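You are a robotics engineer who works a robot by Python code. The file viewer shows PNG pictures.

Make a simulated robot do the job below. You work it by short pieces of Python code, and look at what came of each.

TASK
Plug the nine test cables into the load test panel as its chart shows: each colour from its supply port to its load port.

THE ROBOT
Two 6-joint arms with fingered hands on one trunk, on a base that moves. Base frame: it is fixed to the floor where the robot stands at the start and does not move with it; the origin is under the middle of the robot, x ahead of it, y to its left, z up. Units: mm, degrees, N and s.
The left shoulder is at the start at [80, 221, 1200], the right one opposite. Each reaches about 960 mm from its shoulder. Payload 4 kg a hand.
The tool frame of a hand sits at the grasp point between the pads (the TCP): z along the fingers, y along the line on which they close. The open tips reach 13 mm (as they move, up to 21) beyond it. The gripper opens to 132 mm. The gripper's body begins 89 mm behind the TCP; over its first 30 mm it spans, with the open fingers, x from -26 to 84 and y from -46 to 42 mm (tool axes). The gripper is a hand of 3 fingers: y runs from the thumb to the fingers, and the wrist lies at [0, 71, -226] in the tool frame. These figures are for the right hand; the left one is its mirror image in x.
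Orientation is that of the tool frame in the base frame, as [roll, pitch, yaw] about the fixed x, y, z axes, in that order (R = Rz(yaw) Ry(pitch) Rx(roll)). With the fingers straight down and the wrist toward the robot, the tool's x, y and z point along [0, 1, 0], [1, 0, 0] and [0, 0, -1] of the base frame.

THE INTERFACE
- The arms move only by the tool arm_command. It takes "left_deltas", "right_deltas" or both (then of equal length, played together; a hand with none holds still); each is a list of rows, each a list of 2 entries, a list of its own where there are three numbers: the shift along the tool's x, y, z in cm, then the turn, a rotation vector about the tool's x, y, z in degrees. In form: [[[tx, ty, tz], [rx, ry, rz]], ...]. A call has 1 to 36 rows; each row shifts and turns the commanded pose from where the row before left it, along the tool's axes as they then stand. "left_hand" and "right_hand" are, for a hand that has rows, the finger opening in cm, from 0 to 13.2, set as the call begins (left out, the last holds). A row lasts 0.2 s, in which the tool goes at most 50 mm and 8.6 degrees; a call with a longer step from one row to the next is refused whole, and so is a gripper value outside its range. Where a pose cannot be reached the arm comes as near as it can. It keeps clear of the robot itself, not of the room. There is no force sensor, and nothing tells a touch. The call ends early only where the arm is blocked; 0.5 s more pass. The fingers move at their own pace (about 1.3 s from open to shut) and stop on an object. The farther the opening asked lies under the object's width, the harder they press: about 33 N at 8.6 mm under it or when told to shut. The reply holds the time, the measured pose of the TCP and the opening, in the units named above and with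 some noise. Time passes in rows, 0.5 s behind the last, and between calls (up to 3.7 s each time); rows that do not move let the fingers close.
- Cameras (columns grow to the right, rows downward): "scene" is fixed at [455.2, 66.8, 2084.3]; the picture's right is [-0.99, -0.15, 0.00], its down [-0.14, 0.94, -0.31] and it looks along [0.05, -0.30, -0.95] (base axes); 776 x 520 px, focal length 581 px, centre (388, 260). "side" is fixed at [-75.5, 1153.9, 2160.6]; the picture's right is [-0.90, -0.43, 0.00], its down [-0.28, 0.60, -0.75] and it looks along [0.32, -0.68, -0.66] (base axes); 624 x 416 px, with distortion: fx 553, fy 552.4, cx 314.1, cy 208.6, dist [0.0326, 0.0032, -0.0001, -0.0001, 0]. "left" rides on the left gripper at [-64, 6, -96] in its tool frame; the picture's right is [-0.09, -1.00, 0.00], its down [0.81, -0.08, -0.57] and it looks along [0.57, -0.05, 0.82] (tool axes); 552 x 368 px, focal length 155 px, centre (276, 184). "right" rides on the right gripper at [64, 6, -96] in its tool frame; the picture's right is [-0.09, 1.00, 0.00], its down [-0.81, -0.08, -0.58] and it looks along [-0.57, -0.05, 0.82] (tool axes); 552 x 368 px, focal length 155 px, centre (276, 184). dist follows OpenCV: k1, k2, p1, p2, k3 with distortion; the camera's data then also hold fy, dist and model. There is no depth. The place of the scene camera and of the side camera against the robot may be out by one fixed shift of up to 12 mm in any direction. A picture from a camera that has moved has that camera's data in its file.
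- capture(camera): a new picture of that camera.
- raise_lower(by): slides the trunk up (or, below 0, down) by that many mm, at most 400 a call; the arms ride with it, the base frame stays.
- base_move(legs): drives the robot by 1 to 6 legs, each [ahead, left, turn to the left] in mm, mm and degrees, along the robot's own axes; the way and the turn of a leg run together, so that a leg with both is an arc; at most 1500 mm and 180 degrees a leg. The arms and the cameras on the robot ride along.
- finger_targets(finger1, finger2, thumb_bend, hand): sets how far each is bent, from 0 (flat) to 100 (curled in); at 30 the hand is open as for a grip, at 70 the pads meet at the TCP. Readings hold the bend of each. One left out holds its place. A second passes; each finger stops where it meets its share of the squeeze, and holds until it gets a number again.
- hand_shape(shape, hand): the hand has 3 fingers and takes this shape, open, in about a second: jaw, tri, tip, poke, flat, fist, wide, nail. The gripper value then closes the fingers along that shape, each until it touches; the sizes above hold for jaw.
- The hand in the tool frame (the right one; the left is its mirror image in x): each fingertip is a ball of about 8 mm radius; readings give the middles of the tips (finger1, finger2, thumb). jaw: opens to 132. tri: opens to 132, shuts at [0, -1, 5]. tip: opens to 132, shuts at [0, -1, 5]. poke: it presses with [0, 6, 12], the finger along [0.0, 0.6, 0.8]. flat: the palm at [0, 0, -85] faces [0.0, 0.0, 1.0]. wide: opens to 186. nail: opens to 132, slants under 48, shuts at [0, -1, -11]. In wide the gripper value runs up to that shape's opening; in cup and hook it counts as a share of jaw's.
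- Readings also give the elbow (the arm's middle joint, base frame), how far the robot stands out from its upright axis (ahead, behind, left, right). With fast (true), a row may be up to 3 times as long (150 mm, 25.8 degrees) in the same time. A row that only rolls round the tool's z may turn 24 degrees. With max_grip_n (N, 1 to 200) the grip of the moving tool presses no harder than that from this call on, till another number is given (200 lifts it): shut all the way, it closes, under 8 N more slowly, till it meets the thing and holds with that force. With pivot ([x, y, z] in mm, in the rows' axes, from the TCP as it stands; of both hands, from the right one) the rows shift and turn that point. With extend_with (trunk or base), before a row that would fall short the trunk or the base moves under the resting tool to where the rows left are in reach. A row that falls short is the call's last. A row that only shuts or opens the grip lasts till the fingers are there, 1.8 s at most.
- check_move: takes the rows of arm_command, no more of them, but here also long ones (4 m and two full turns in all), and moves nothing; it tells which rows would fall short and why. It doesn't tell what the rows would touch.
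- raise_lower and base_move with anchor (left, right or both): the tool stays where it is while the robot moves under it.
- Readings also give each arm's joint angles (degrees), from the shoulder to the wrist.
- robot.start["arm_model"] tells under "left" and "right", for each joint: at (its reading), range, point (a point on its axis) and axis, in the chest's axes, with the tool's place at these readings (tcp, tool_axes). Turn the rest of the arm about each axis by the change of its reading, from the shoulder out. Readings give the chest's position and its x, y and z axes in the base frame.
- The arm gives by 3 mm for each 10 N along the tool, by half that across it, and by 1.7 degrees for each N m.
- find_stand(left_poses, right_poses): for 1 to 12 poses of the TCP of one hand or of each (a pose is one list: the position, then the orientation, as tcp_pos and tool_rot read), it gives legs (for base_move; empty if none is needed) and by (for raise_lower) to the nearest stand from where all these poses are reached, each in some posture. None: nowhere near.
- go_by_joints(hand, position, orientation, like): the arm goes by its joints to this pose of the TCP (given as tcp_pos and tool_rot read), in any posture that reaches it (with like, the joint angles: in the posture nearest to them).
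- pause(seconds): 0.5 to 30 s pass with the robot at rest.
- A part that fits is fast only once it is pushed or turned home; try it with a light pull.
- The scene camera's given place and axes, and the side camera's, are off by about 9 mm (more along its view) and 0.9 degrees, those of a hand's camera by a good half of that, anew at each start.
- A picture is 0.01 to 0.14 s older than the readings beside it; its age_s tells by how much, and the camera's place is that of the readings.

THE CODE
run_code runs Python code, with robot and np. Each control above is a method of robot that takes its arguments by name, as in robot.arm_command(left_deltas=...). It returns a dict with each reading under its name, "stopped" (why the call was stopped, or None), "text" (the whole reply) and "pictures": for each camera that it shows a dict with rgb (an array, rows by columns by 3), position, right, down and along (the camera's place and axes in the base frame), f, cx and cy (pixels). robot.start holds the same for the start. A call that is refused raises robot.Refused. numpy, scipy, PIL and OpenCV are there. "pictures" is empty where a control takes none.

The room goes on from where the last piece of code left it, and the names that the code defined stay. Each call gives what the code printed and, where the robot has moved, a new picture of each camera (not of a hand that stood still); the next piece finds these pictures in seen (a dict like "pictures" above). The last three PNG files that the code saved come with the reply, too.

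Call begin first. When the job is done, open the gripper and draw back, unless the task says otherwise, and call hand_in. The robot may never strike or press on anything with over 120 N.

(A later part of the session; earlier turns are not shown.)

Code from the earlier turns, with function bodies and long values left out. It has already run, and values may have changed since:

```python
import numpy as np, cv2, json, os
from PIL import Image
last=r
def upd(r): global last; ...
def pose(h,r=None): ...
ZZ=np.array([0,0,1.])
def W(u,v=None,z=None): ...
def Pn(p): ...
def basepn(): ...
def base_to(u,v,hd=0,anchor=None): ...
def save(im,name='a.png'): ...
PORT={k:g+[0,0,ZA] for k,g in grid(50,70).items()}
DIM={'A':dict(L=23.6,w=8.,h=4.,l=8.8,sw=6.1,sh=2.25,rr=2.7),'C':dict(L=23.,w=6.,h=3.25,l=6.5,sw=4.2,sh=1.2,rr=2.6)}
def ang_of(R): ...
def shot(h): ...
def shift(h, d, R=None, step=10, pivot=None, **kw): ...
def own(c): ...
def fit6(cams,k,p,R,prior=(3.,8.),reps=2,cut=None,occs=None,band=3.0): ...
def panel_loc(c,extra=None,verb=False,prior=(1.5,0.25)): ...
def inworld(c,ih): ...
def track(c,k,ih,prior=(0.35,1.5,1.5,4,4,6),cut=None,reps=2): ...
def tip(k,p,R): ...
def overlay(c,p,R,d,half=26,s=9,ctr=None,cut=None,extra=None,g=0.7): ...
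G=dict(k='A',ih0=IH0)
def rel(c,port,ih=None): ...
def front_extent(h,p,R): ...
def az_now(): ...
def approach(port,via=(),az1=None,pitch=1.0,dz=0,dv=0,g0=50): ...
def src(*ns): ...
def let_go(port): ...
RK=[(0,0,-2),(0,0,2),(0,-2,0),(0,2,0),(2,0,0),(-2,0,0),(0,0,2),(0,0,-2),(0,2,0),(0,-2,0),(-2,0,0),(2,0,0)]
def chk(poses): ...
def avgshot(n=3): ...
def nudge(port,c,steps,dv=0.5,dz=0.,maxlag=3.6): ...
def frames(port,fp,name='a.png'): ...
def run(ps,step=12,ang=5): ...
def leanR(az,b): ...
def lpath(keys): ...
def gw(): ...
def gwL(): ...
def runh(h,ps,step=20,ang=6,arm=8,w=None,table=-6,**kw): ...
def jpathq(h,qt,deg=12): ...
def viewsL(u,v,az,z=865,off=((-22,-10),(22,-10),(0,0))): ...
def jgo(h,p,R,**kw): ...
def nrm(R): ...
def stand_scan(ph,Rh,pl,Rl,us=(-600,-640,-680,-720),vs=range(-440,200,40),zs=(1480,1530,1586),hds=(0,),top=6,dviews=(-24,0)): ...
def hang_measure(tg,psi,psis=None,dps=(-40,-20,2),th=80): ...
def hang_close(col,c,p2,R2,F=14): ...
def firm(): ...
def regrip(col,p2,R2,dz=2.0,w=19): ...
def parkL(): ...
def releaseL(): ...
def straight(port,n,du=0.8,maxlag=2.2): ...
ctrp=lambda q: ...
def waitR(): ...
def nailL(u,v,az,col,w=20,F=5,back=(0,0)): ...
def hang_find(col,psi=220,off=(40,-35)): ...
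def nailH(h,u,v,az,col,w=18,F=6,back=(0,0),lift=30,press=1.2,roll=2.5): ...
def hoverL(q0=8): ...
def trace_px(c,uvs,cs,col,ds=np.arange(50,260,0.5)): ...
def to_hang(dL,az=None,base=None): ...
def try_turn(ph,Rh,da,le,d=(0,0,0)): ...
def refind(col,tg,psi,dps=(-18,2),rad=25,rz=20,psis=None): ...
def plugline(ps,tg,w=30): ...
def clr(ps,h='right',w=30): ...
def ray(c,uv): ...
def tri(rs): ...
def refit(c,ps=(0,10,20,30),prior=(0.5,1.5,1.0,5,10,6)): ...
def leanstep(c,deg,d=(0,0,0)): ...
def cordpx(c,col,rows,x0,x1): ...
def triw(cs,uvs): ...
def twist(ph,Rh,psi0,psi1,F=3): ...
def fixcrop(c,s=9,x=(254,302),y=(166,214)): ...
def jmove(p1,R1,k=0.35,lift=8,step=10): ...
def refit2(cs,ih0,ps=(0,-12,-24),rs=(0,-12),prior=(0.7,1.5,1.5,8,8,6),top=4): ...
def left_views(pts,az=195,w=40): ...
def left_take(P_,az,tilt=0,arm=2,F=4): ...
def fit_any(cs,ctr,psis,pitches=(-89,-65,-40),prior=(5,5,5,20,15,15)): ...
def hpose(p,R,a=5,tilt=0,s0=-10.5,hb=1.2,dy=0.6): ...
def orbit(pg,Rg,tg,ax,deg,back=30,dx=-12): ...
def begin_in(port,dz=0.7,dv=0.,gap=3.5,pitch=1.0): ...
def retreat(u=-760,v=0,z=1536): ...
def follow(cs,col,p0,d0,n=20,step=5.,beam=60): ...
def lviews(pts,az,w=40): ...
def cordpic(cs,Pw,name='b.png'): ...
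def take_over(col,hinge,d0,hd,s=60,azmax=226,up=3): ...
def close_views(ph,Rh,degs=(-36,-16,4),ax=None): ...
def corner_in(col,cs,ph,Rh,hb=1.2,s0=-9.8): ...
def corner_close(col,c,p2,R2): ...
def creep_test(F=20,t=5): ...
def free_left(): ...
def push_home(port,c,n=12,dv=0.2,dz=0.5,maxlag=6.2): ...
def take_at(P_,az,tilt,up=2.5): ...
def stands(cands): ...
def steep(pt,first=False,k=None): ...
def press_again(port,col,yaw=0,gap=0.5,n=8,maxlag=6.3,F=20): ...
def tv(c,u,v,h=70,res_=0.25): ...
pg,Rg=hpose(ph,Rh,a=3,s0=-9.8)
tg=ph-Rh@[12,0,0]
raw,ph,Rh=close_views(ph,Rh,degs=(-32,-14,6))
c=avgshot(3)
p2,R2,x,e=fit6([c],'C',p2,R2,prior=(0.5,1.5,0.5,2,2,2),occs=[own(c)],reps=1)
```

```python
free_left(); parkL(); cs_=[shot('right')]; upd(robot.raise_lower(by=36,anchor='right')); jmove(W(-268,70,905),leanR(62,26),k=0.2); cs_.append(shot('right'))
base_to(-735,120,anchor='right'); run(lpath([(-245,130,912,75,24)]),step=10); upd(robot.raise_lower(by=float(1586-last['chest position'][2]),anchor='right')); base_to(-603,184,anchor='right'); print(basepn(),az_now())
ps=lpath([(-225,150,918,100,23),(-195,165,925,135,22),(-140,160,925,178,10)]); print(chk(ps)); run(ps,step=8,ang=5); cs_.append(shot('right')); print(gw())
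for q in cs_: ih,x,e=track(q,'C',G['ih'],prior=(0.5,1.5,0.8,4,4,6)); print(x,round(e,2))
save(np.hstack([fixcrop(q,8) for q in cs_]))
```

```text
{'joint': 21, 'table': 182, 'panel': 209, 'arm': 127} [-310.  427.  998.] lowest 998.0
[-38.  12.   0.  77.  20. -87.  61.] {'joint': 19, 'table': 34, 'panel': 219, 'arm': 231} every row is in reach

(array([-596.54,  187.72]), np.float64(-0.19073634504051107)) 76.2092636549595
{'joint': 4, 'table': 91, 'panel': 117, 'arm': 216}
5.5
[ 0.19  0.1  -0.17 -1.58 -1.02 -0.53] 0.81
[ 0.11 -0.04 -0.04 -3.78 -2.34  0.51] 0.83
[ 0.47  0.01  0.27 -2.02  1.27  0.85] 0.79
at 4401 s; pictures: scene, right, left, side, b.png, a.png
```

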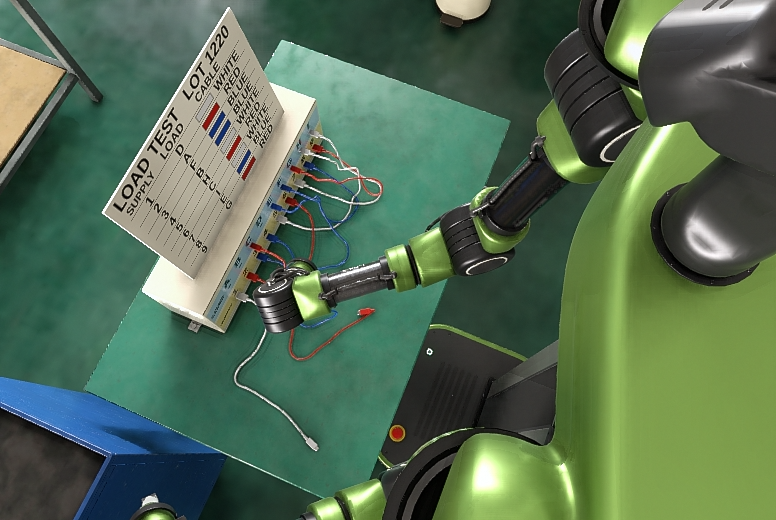

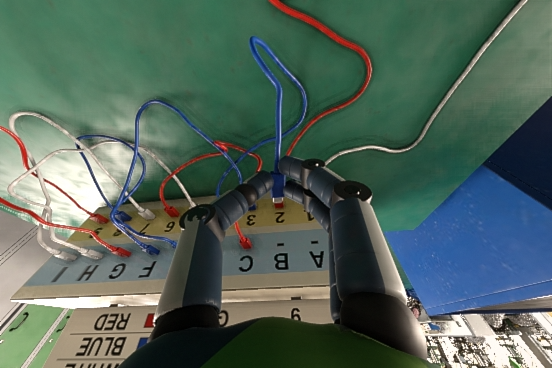

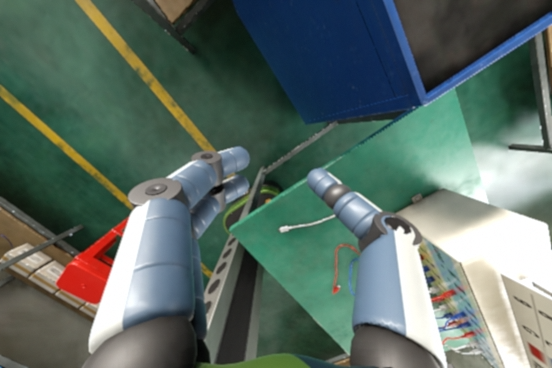

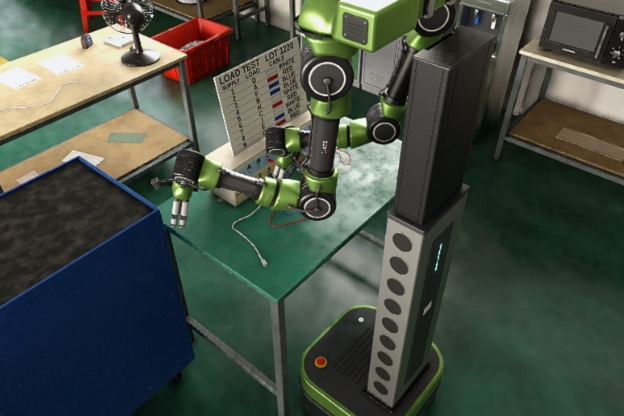

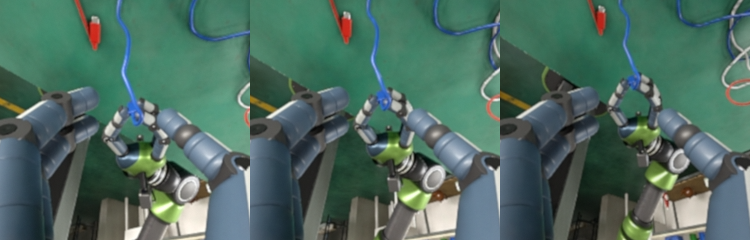

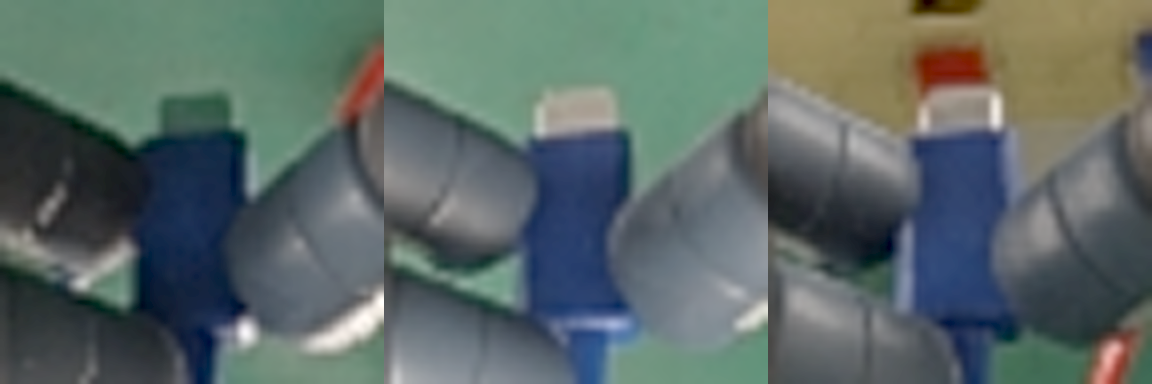

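```python
G['ih0']=G['ih']=G['fit']=ih; c=approach('B',g0=40); print(rel(c,'B'),last['right_joint angles']); save(np.hstack([overlay(c,*inworld(c,G['ih']),d,half=30,s=7) for d in (None,DIM['C'])]),'b.png')
c=begin_in('B',dz=0.6); c=nudge('B',c,[(0,0,0)]*7,dv=0.1,dz=0.6,maxlag=2.6); c=nudge('B',c,RK[:4],dv=0.2,dz=0.6,maxlag=3.4); frames('B',G['fp'])
```

```text
in hand [0.07 0.04 0.01 0.24 0.28 0.04] 0.93 w 5.5
  in hand [ 0.03 -0.    0.02  0.36  0.52 -0.04] 0.79 w 5.5
  front extents at home [-0.63  1.83  1.74  4.05 12.1 ] f0 -0.84
[-15.73  -0.32   0.3    0.1    0.71   0.41] [-26.7, 27.0, 0.0, 50.0, -32.3, -91.4, -65.6]
  servo [-3.07 -0.16  0.44  0.08  0.68  0.39]
[-3.0 0.2 0.6 g8.7 L0.8] [-1.7 0.3 -0.2 g8.7 L0.4] [-1.4 0.3 0.3 g8.5 L1.1] [-0.8 0.2 0.2 g8.2 L1.3] [-0.5 0.1 0.2 g7.9 L2.0] [0.1 -0.3 0.5 g7.3 L1.9] [0.3 -0.1 -0.0 g7.4 L2.4] w 5.5
[0.5 0.2 0.6 g7.1 L3.1] [0.6 0.2 0.6 g7.0 L3.3] [0.8 0.1 0.6 g7.0 L3.2] [1.0 -0.1 0.4 g6.7 L3.2] w 5.2
at 4413 s; pictures: scene, right, side, b.png, a.png
```

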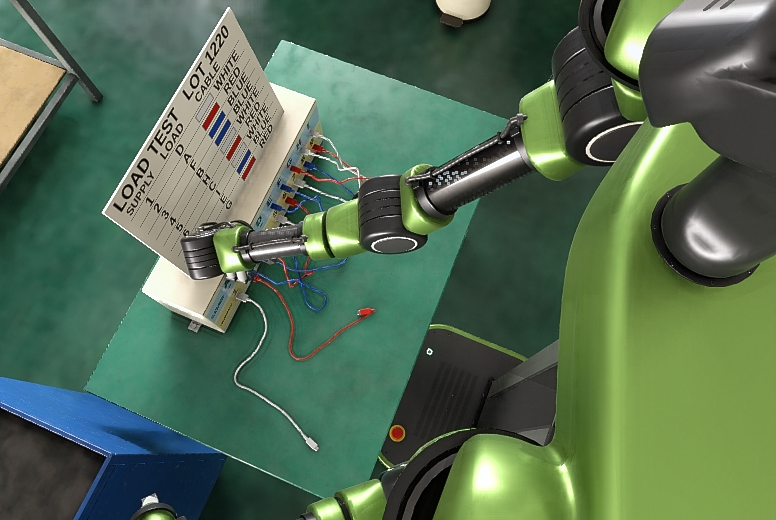

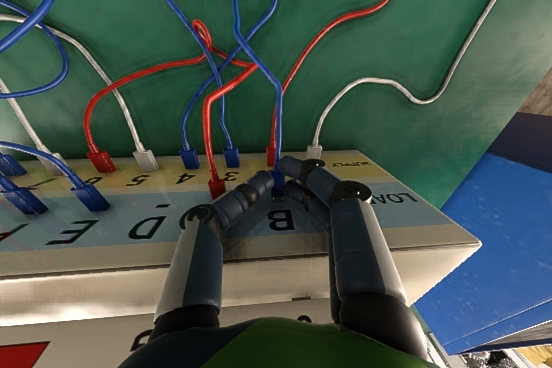

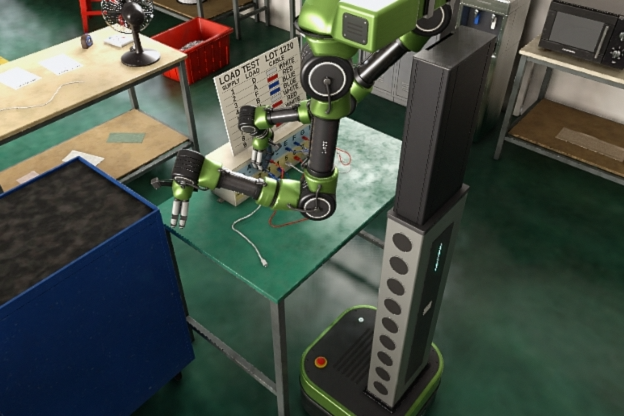

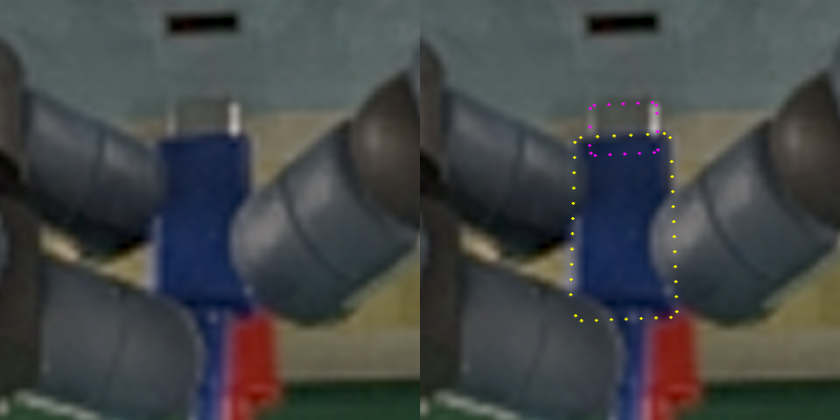

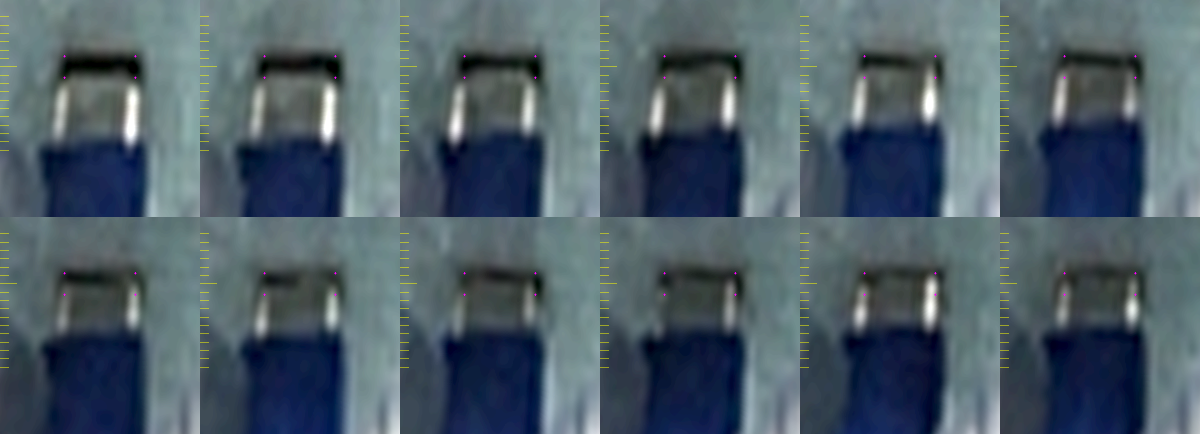

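```python
G['fp']=[c]; c=nudge('B',c,RK[4:11],dv=0.1,dz=0.7,maxlag=4.3); frames('B',G['fp'])
```

```text
[1.6 -0.1 0.6 g6.1 L3.5] [1.8 -0.0 0.7 g6.0 L4.1] [1.9 0.1 0.3 g6.0 L4.2] [2.0 0.1 -0.1 g6.1 L4.2] [2.1 0.0 0.5 g5.4 L4.2] [2.2 -0.1 0.9 g5.6 L4.2] [2.2 0.0 1.1 g5.7 L4.2] w 5.1
at 4418 s; pictures: scene, side, a.png
```

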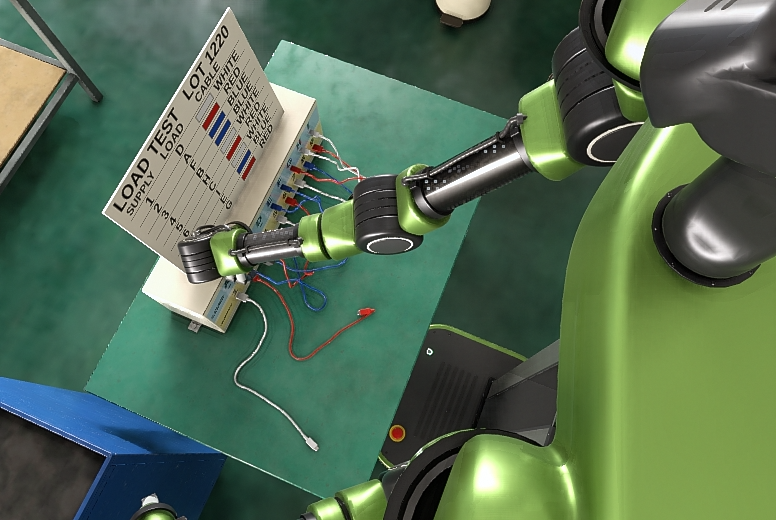

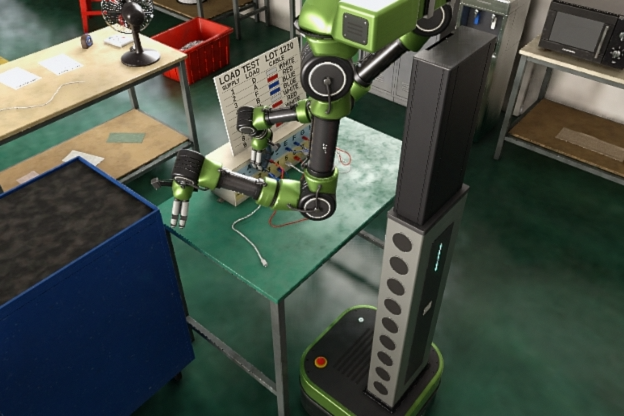

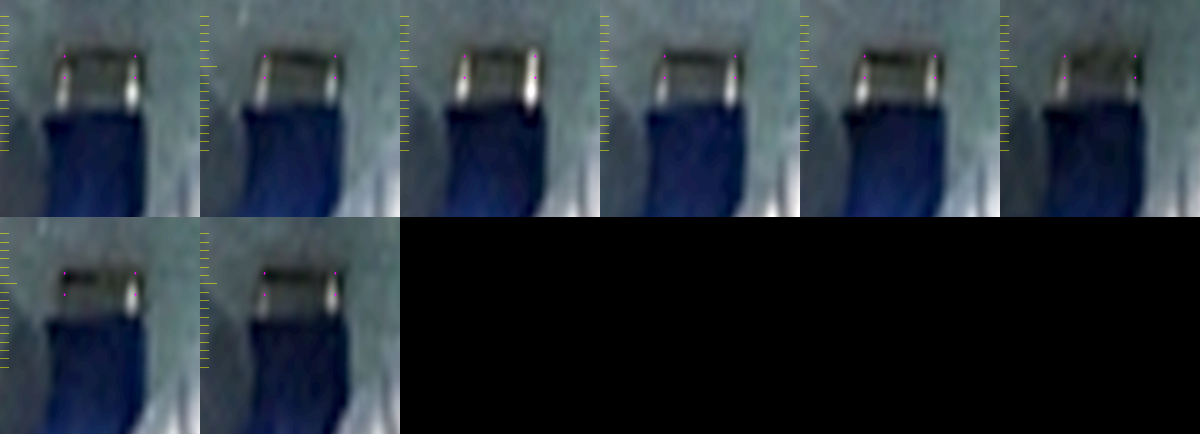

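```python
G['fp']=[c]; c=nudge('B',c,RK[:6],dv=0.1,dz=0.6,maxlag=4.9); frames('B',G['fp'])
p,R=inworld(c,G['ih']); save(overlay(c,p,R,DIM['C'],half=45,s=7),'b.png')
```

```text
[2.3 -0.2 0.8 g5.5 L4.8] [2.4 0.0 0.5 g5.7 L4.8] [2.4 -0.1 0.8 g5.7 L4.9] [2.5 0.0 0.5 g5.5 L4.8] [2.5 0.2 1.1 g5.2 L4.9] [2.5 0.2 0.7 g5.6 L4.9] w 5.1
at 4424 s; pictures: scene, side, a.png, b.png
```

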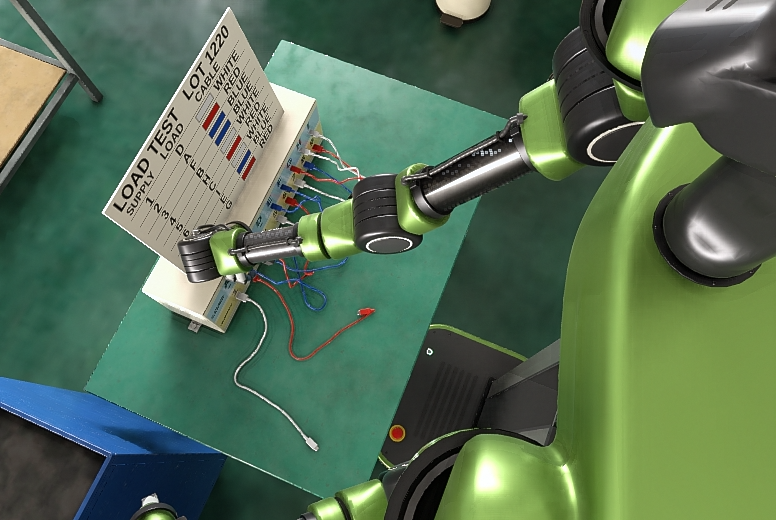

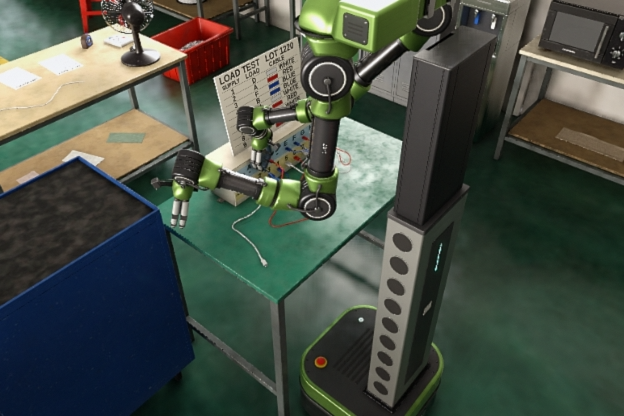

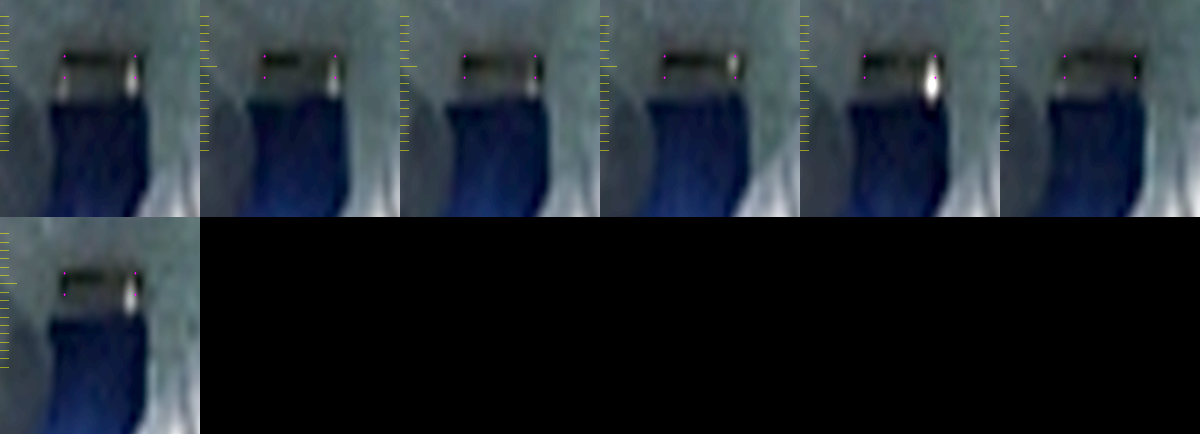

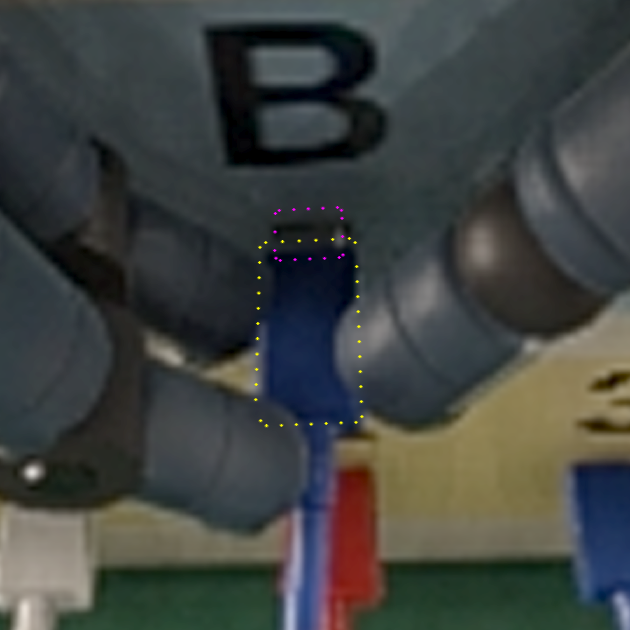

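```python
c=push_home('B',c)
p,R=inworld(c,G['ih']); save(overlay(c,p,R,DIM['C'],half=45,s=7),'b.png')
```

```text
[2.6 0.2 0.5 g5.7 L5.7] [2.6 -0.0 0.6 g5.5 L6.2] w 5.2
[2.8 0.1 -0.1 g5.9 L6.1] [2.9 -0.0 0.6 g5.1 L6.1] w 5.2
[3.1 0.2 0.1 g5.0 L6.0] [3.2 0.2 0.7 g4.7 L6.1] w 5.2
[3.2 0.1 0.8 g4.9 L6.1] [3.3 0.1 0.6 g4.7 L6.1] w 5.2
[3.3 -0.1 0.4 g4.8 L6.2] [3.4 0.2 0.5 g4.9 L6.1] w 5.2
[3.5 0.2 0.5 g5.2 L6.1] [3.5 0.3 0.5 g4.8 L6.2] w 5.2
[3.5 0.3 0.8 g4.6 L6.2] [3.6 0.4 0.6 g4.8 L6.1] w 5.2
at 4437 s; pictures: scene, side, a.png, b.png
```

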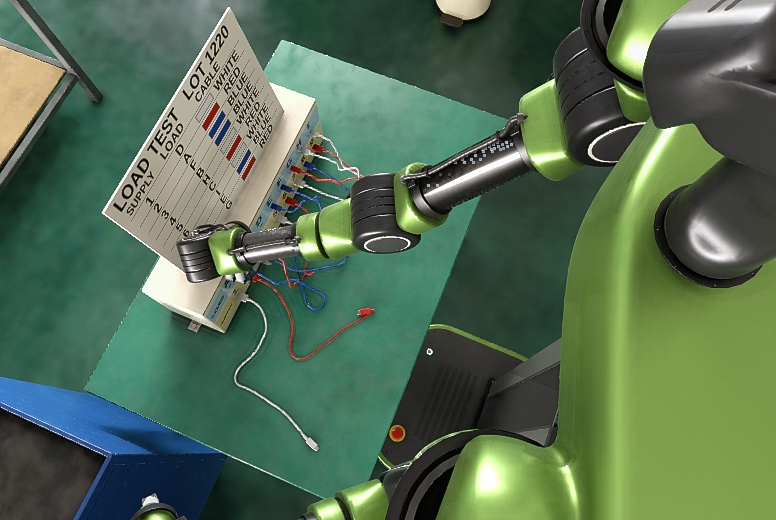

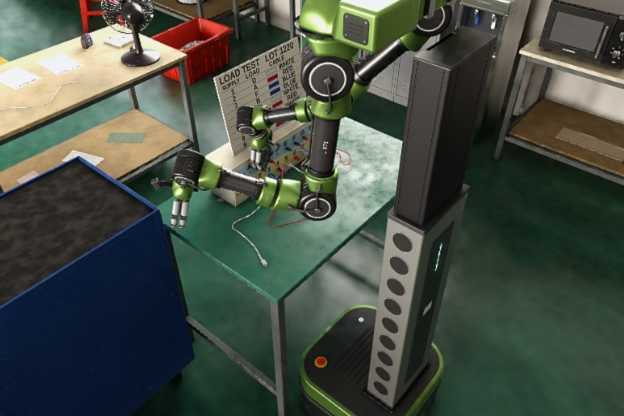

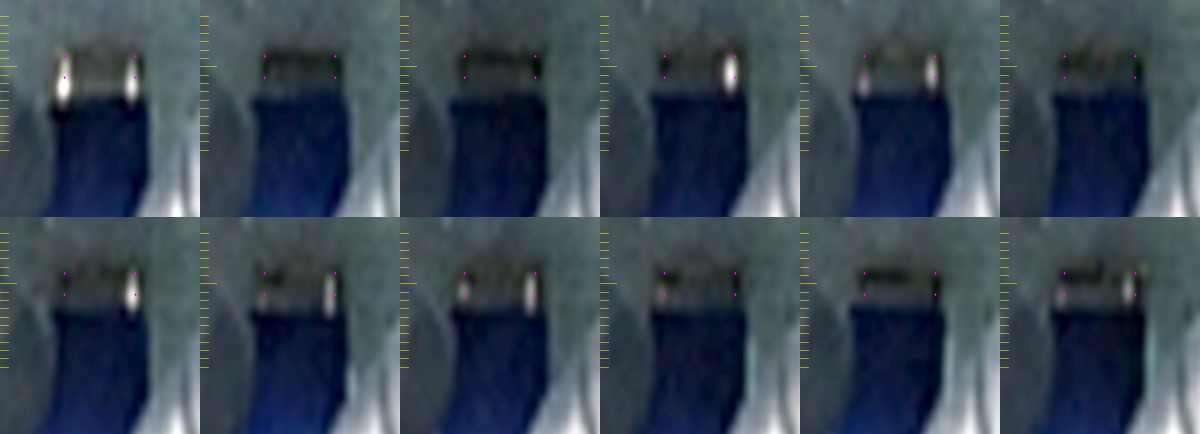

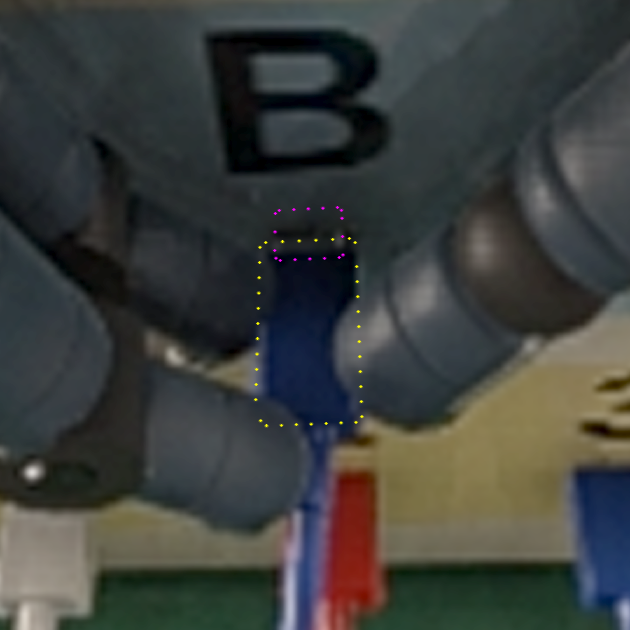

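```python
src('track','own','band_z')
cs=[panel_loc(shot('right')) for i in range(3)]
p,R=inworld(cs[-1],G['ih'])
for pr in [(3,1.5,1.5,6,6,6),(3,1.5,0.5,10,10,6)]:
    p1,R1,x,e=fit6(cs,'C',p,R,prior=pr,occs=[own(q) for q in cs],cut=4.0,reps=2); print(x,e,Pn(p1)-PORT['B'],ang_of(R1),Pn(tip('C',p1,R1))-PORT['B'])
av=dict(cs[-1],rgb=np.mean([q['rgb'] for q in cs],0).astype(np.uint8))
save(np.hstack([fixcrop(av,12),]),'a.png'); save(overlay(av,p1,R1,DIM['C'],half=25,s=12,cut=4),'b.png')
```

```text
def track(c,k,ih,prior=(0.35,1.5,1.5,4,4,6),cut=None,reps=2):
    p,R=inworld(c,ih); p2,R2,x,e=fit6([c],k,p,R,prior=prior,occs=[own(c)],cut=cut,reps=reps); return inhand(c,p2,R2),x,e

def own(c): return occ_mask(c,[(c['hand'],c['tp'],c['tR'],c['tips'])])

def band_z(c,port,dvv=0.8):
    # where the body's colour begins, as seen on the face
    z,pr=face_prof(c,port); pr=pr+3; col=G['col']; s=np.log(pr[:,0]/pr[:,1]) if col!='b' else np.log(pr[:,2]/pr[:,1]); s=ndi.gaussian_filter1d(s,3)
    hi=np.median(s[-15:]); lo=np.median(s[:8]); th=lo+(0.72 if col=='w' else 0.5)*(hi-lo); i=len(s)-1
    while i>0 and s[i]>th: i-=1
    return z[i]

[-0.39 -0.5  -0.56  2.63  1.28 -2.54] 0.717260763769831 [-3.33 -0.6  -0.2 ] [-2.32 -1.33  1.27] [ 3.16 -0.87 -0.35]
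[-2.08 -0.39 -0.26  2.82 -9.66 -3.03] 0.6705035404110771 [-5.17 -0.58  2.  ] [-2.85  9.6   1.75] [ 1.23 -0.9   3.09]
at 4437 s; pictures: a.png, b.png
```

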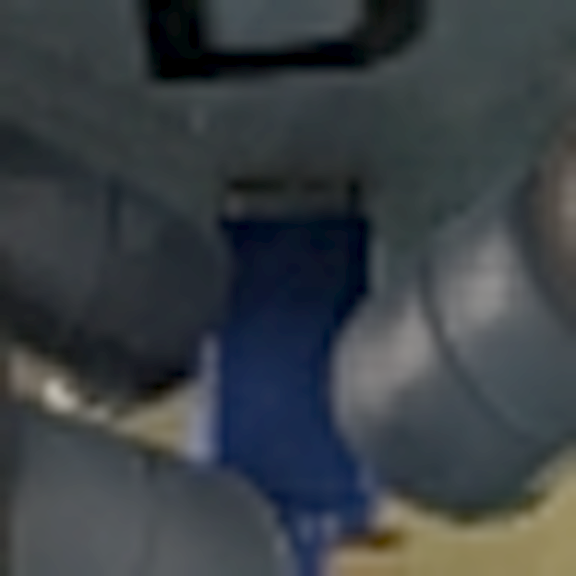

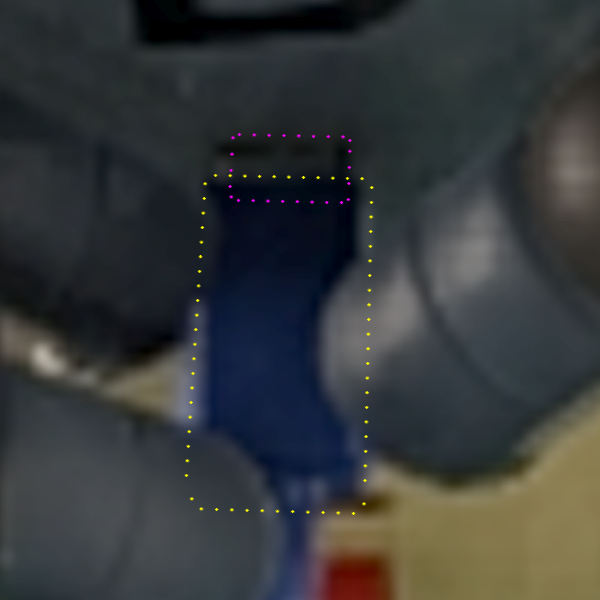

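```python
G['fp']=[c]
c=nudge('B',c,[(0,0,2.5),(0,0,1.5),(0,0,-1.5),(0,2.5,0),(0,2,0),(0,-2,0),(0,-2.5,0)],dv=0.3,dz=0.9,maxlag=6.2); frames('B',G['fp']); print(rel(c,'B'))
```

```text
[3.7 0.7 0.4 g4.6 L6.0] [4.0 0.6 0.6 g4.3 L6.0] [4.0 0.4 0.8 g4.0 L6.1] [4.2 0.2 0.8 g3.8 L6.1] [4.0 0.2 0.3 g3.7 L6.4] [4.3 0.2 0.7 g3.6 L6.0] [4.6 0.4 1.1 g3.4 L6.0] w 5.2
[ 4.55  0.36  1.11  2.57 -0.06 -1.33]
at 4442 s; pictures: scene, side, a.png
```

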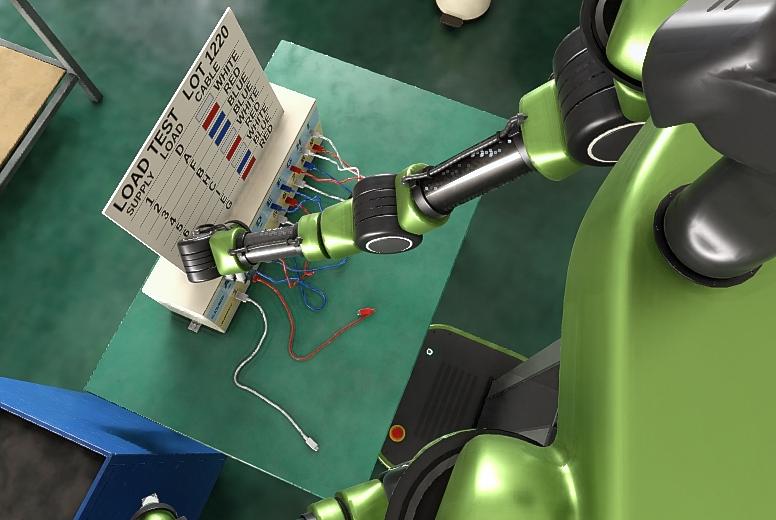

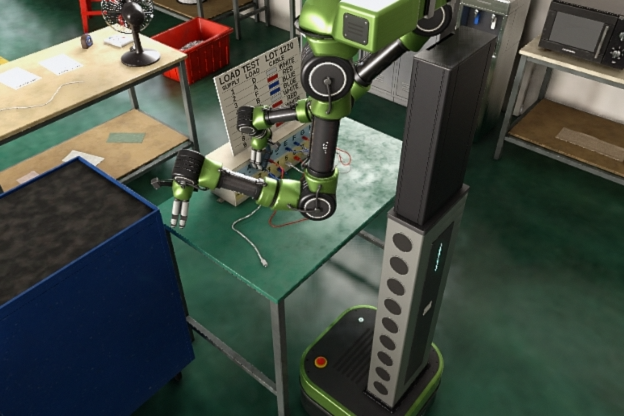

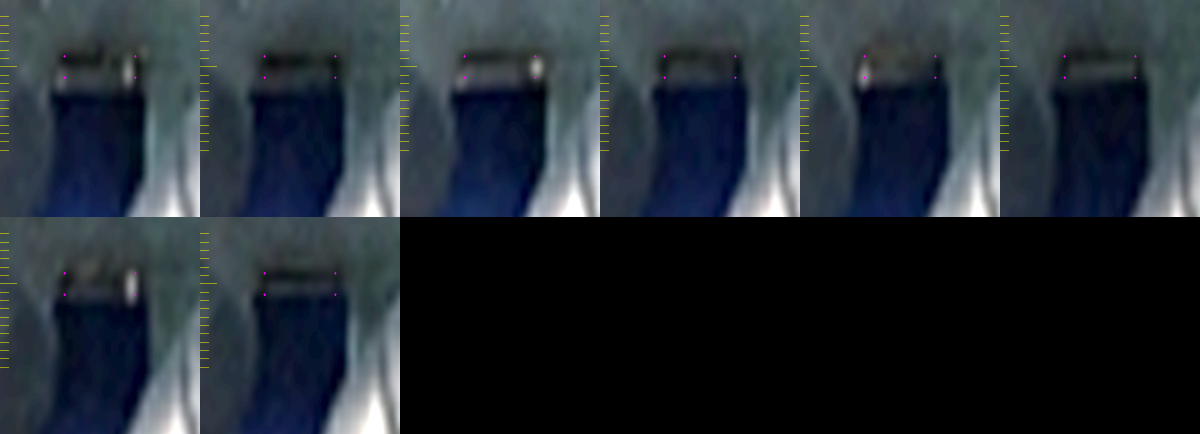

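```python
G['fp']=[c]
c=nudge('B',c,[(0,0,1.5),(0,0,-1.5),(0,2.5,0),(0,-2.5,0),(2,0,0),(-2,0,0),(0,-2,0),(0,2,0),(0,0,1.5),(0,0,-1.5)],dv=0.4,dz=0.9,maxlag=6.2); frames('B',G['fp']); print(rel(c,'B'))
print(front_extent('right',c['tp'],c['tR']))
save(fixcrop(c,12),'b.png')
```

```text
[4.6 0.3 1.2 g3.4 L6.2] [4.7 0.1 1.3 g3.6 L6.1] [4.7 0.1 0.5 g3.2 L6.2] [4.9 0.2 1.0 g3.2 L6.0] [5.6 0.3 1.5 g2.0 L5.5] [6.1 0.1 0.8 g1.9 L5.8] [6.3 0.4 1.1 g2.0 L5.9] [6.3 0.5 0.8 g2.0 L6.2] [6.2 0.4 1.0 g2.0 L6.3] [6.4 0.3 0.9 g1.8 L6.2] w 5.4
[ 6.35  0.34  0.93  2.62  0.29 -1.56]
[ 2.62  0.45  1.28  7.05 13.73]
at 4452 s; pictures: scene, side, a.png, b.png
```

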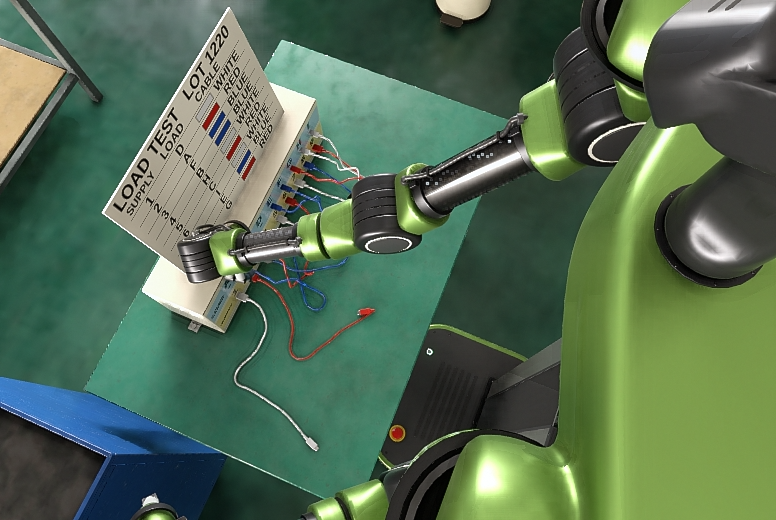

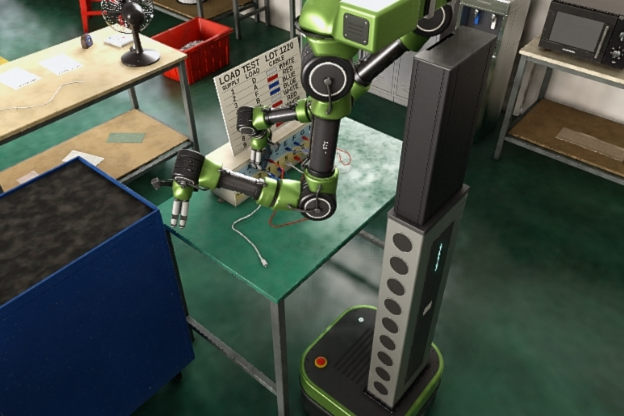

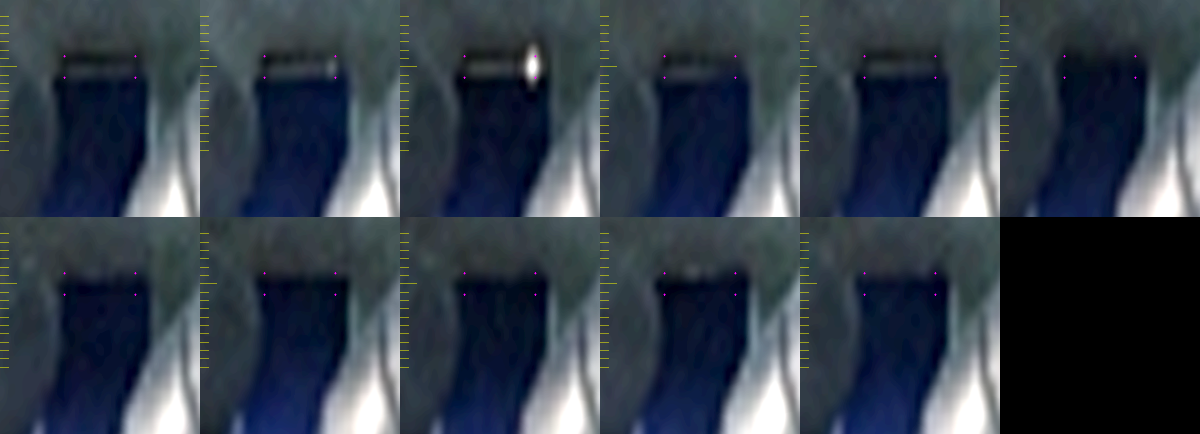

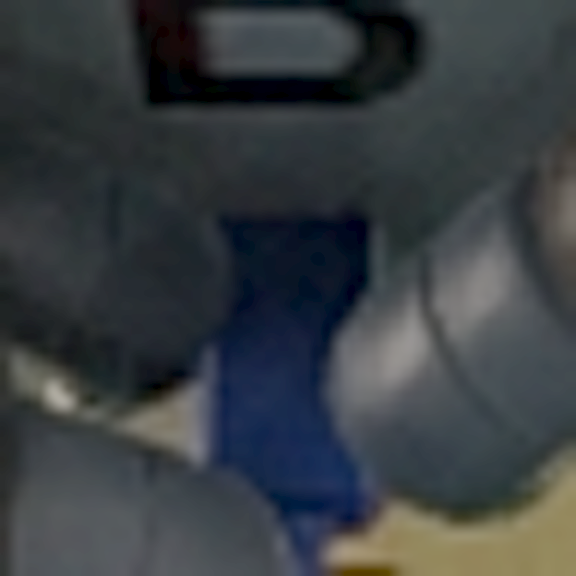

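```python
print(let_go('B')); q,ps,Rs=steep('B',True); save(np.hstack([overlay(q,ps,Rs,DIM['C'],half=25,s=10,cut=0.3)]),'a.png'); save(G['seatpic'],'b.png')
```

```text
seat B [-0.83 -0.15  0.03] [ 0.55  0.18 -0.86] 0.85
-0.8281067638492895
seat B [-1.04 -0.24  0.06] [-0.83  0.3   0.37] 0.82
at 4459 s; pictures: scene, right, side, a.png, b.png
```

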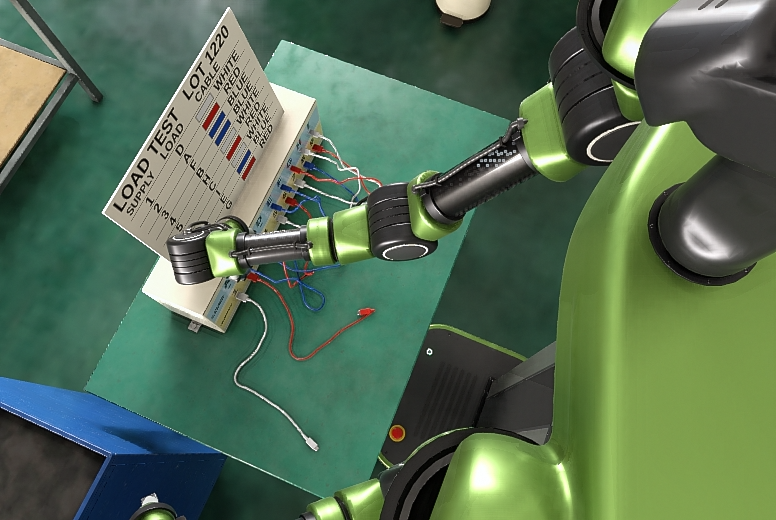

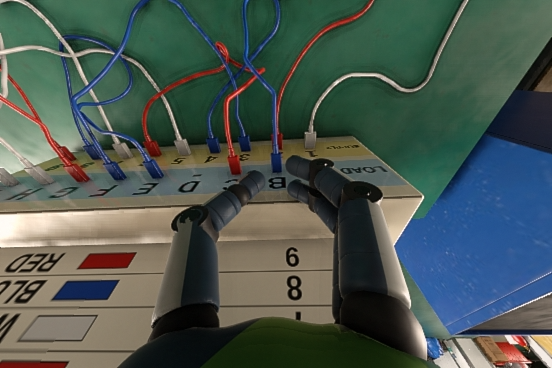

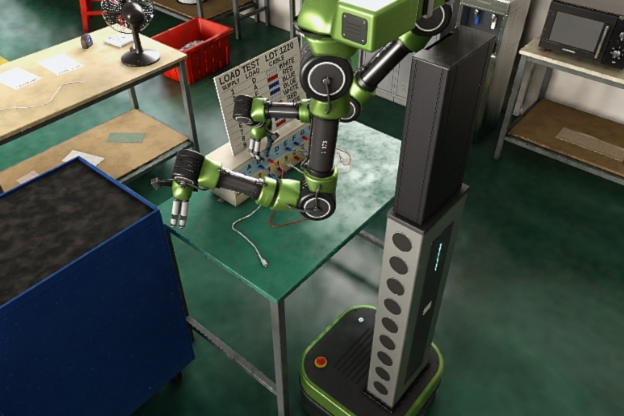

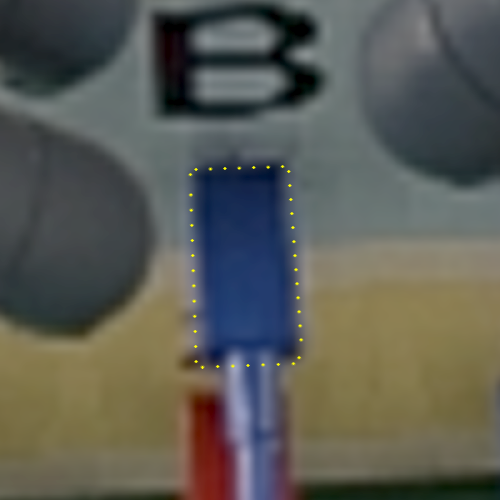

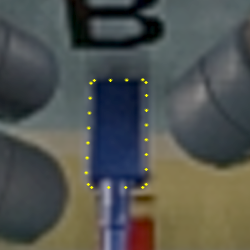

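```python
c=press_again('B','b',0,1.0); print(let_go('B')); q,ps,Rs=steep('B',True); save(np.hstack([overlay(q,ps,Rs,DIM['C'],half=25,s=10,cut=0.3)]),'b.png')
```

```text
err [ 0.12  0.01  0.89 -0.02  0.21 -0.17] moved [ 0.08 -0.42  0.11 -0.16 -0.25 -0.16] 0.76
w 3.9 fit [ 0.05 -0.08  0.41 -3.69 -1.5  -0.18] 0.87 balls [-36.21   7.9    1.72 -12.46  12.53   2.26 -21.01 -11.84   1.28]
start [ 5.15 -1.28  0.42 -0.35  1.51 -3.83]
[5.3 -1.2 0.4 g1.3 L0.8] [5.3 -1.1 0.3 g1.2 L1.7] [5.5 -1.4 -0.1 g1.3 L2.4] [5.6 -1.4 -0.1 g1.4 L3.2] [5.8 -1.4 -0.1 g1.3 L3.9] [5.8 -1.9 -0.1 g1.2 L4.7] [6.1 -1.6 0.4 g1.1 L5.3] [6.3 -1.8 0.5 g1.3 L6.0] [6.4 -1.7 -0.2 g1.0 L6.2] [6.5 -1.5 0.4 g1.1 L6.2] [6.6 -1.7 0.4 g0.8 L6.2] [6.7 -1.2 0.3 g0.9 L6.2] [6.7 -1.5 0.4 g1.1 L6.3] w 5.0
seat B [-0.63 -0.14  0.05] [-0.05  0.27 -0.24] 0.86
-0.631485670116579
seat B [-0.48 -0.04  0.02] [-0.32  0.07 -0.2 ] 0.79
at 4480 s; pictures: scene, side, a.png, b.png
```

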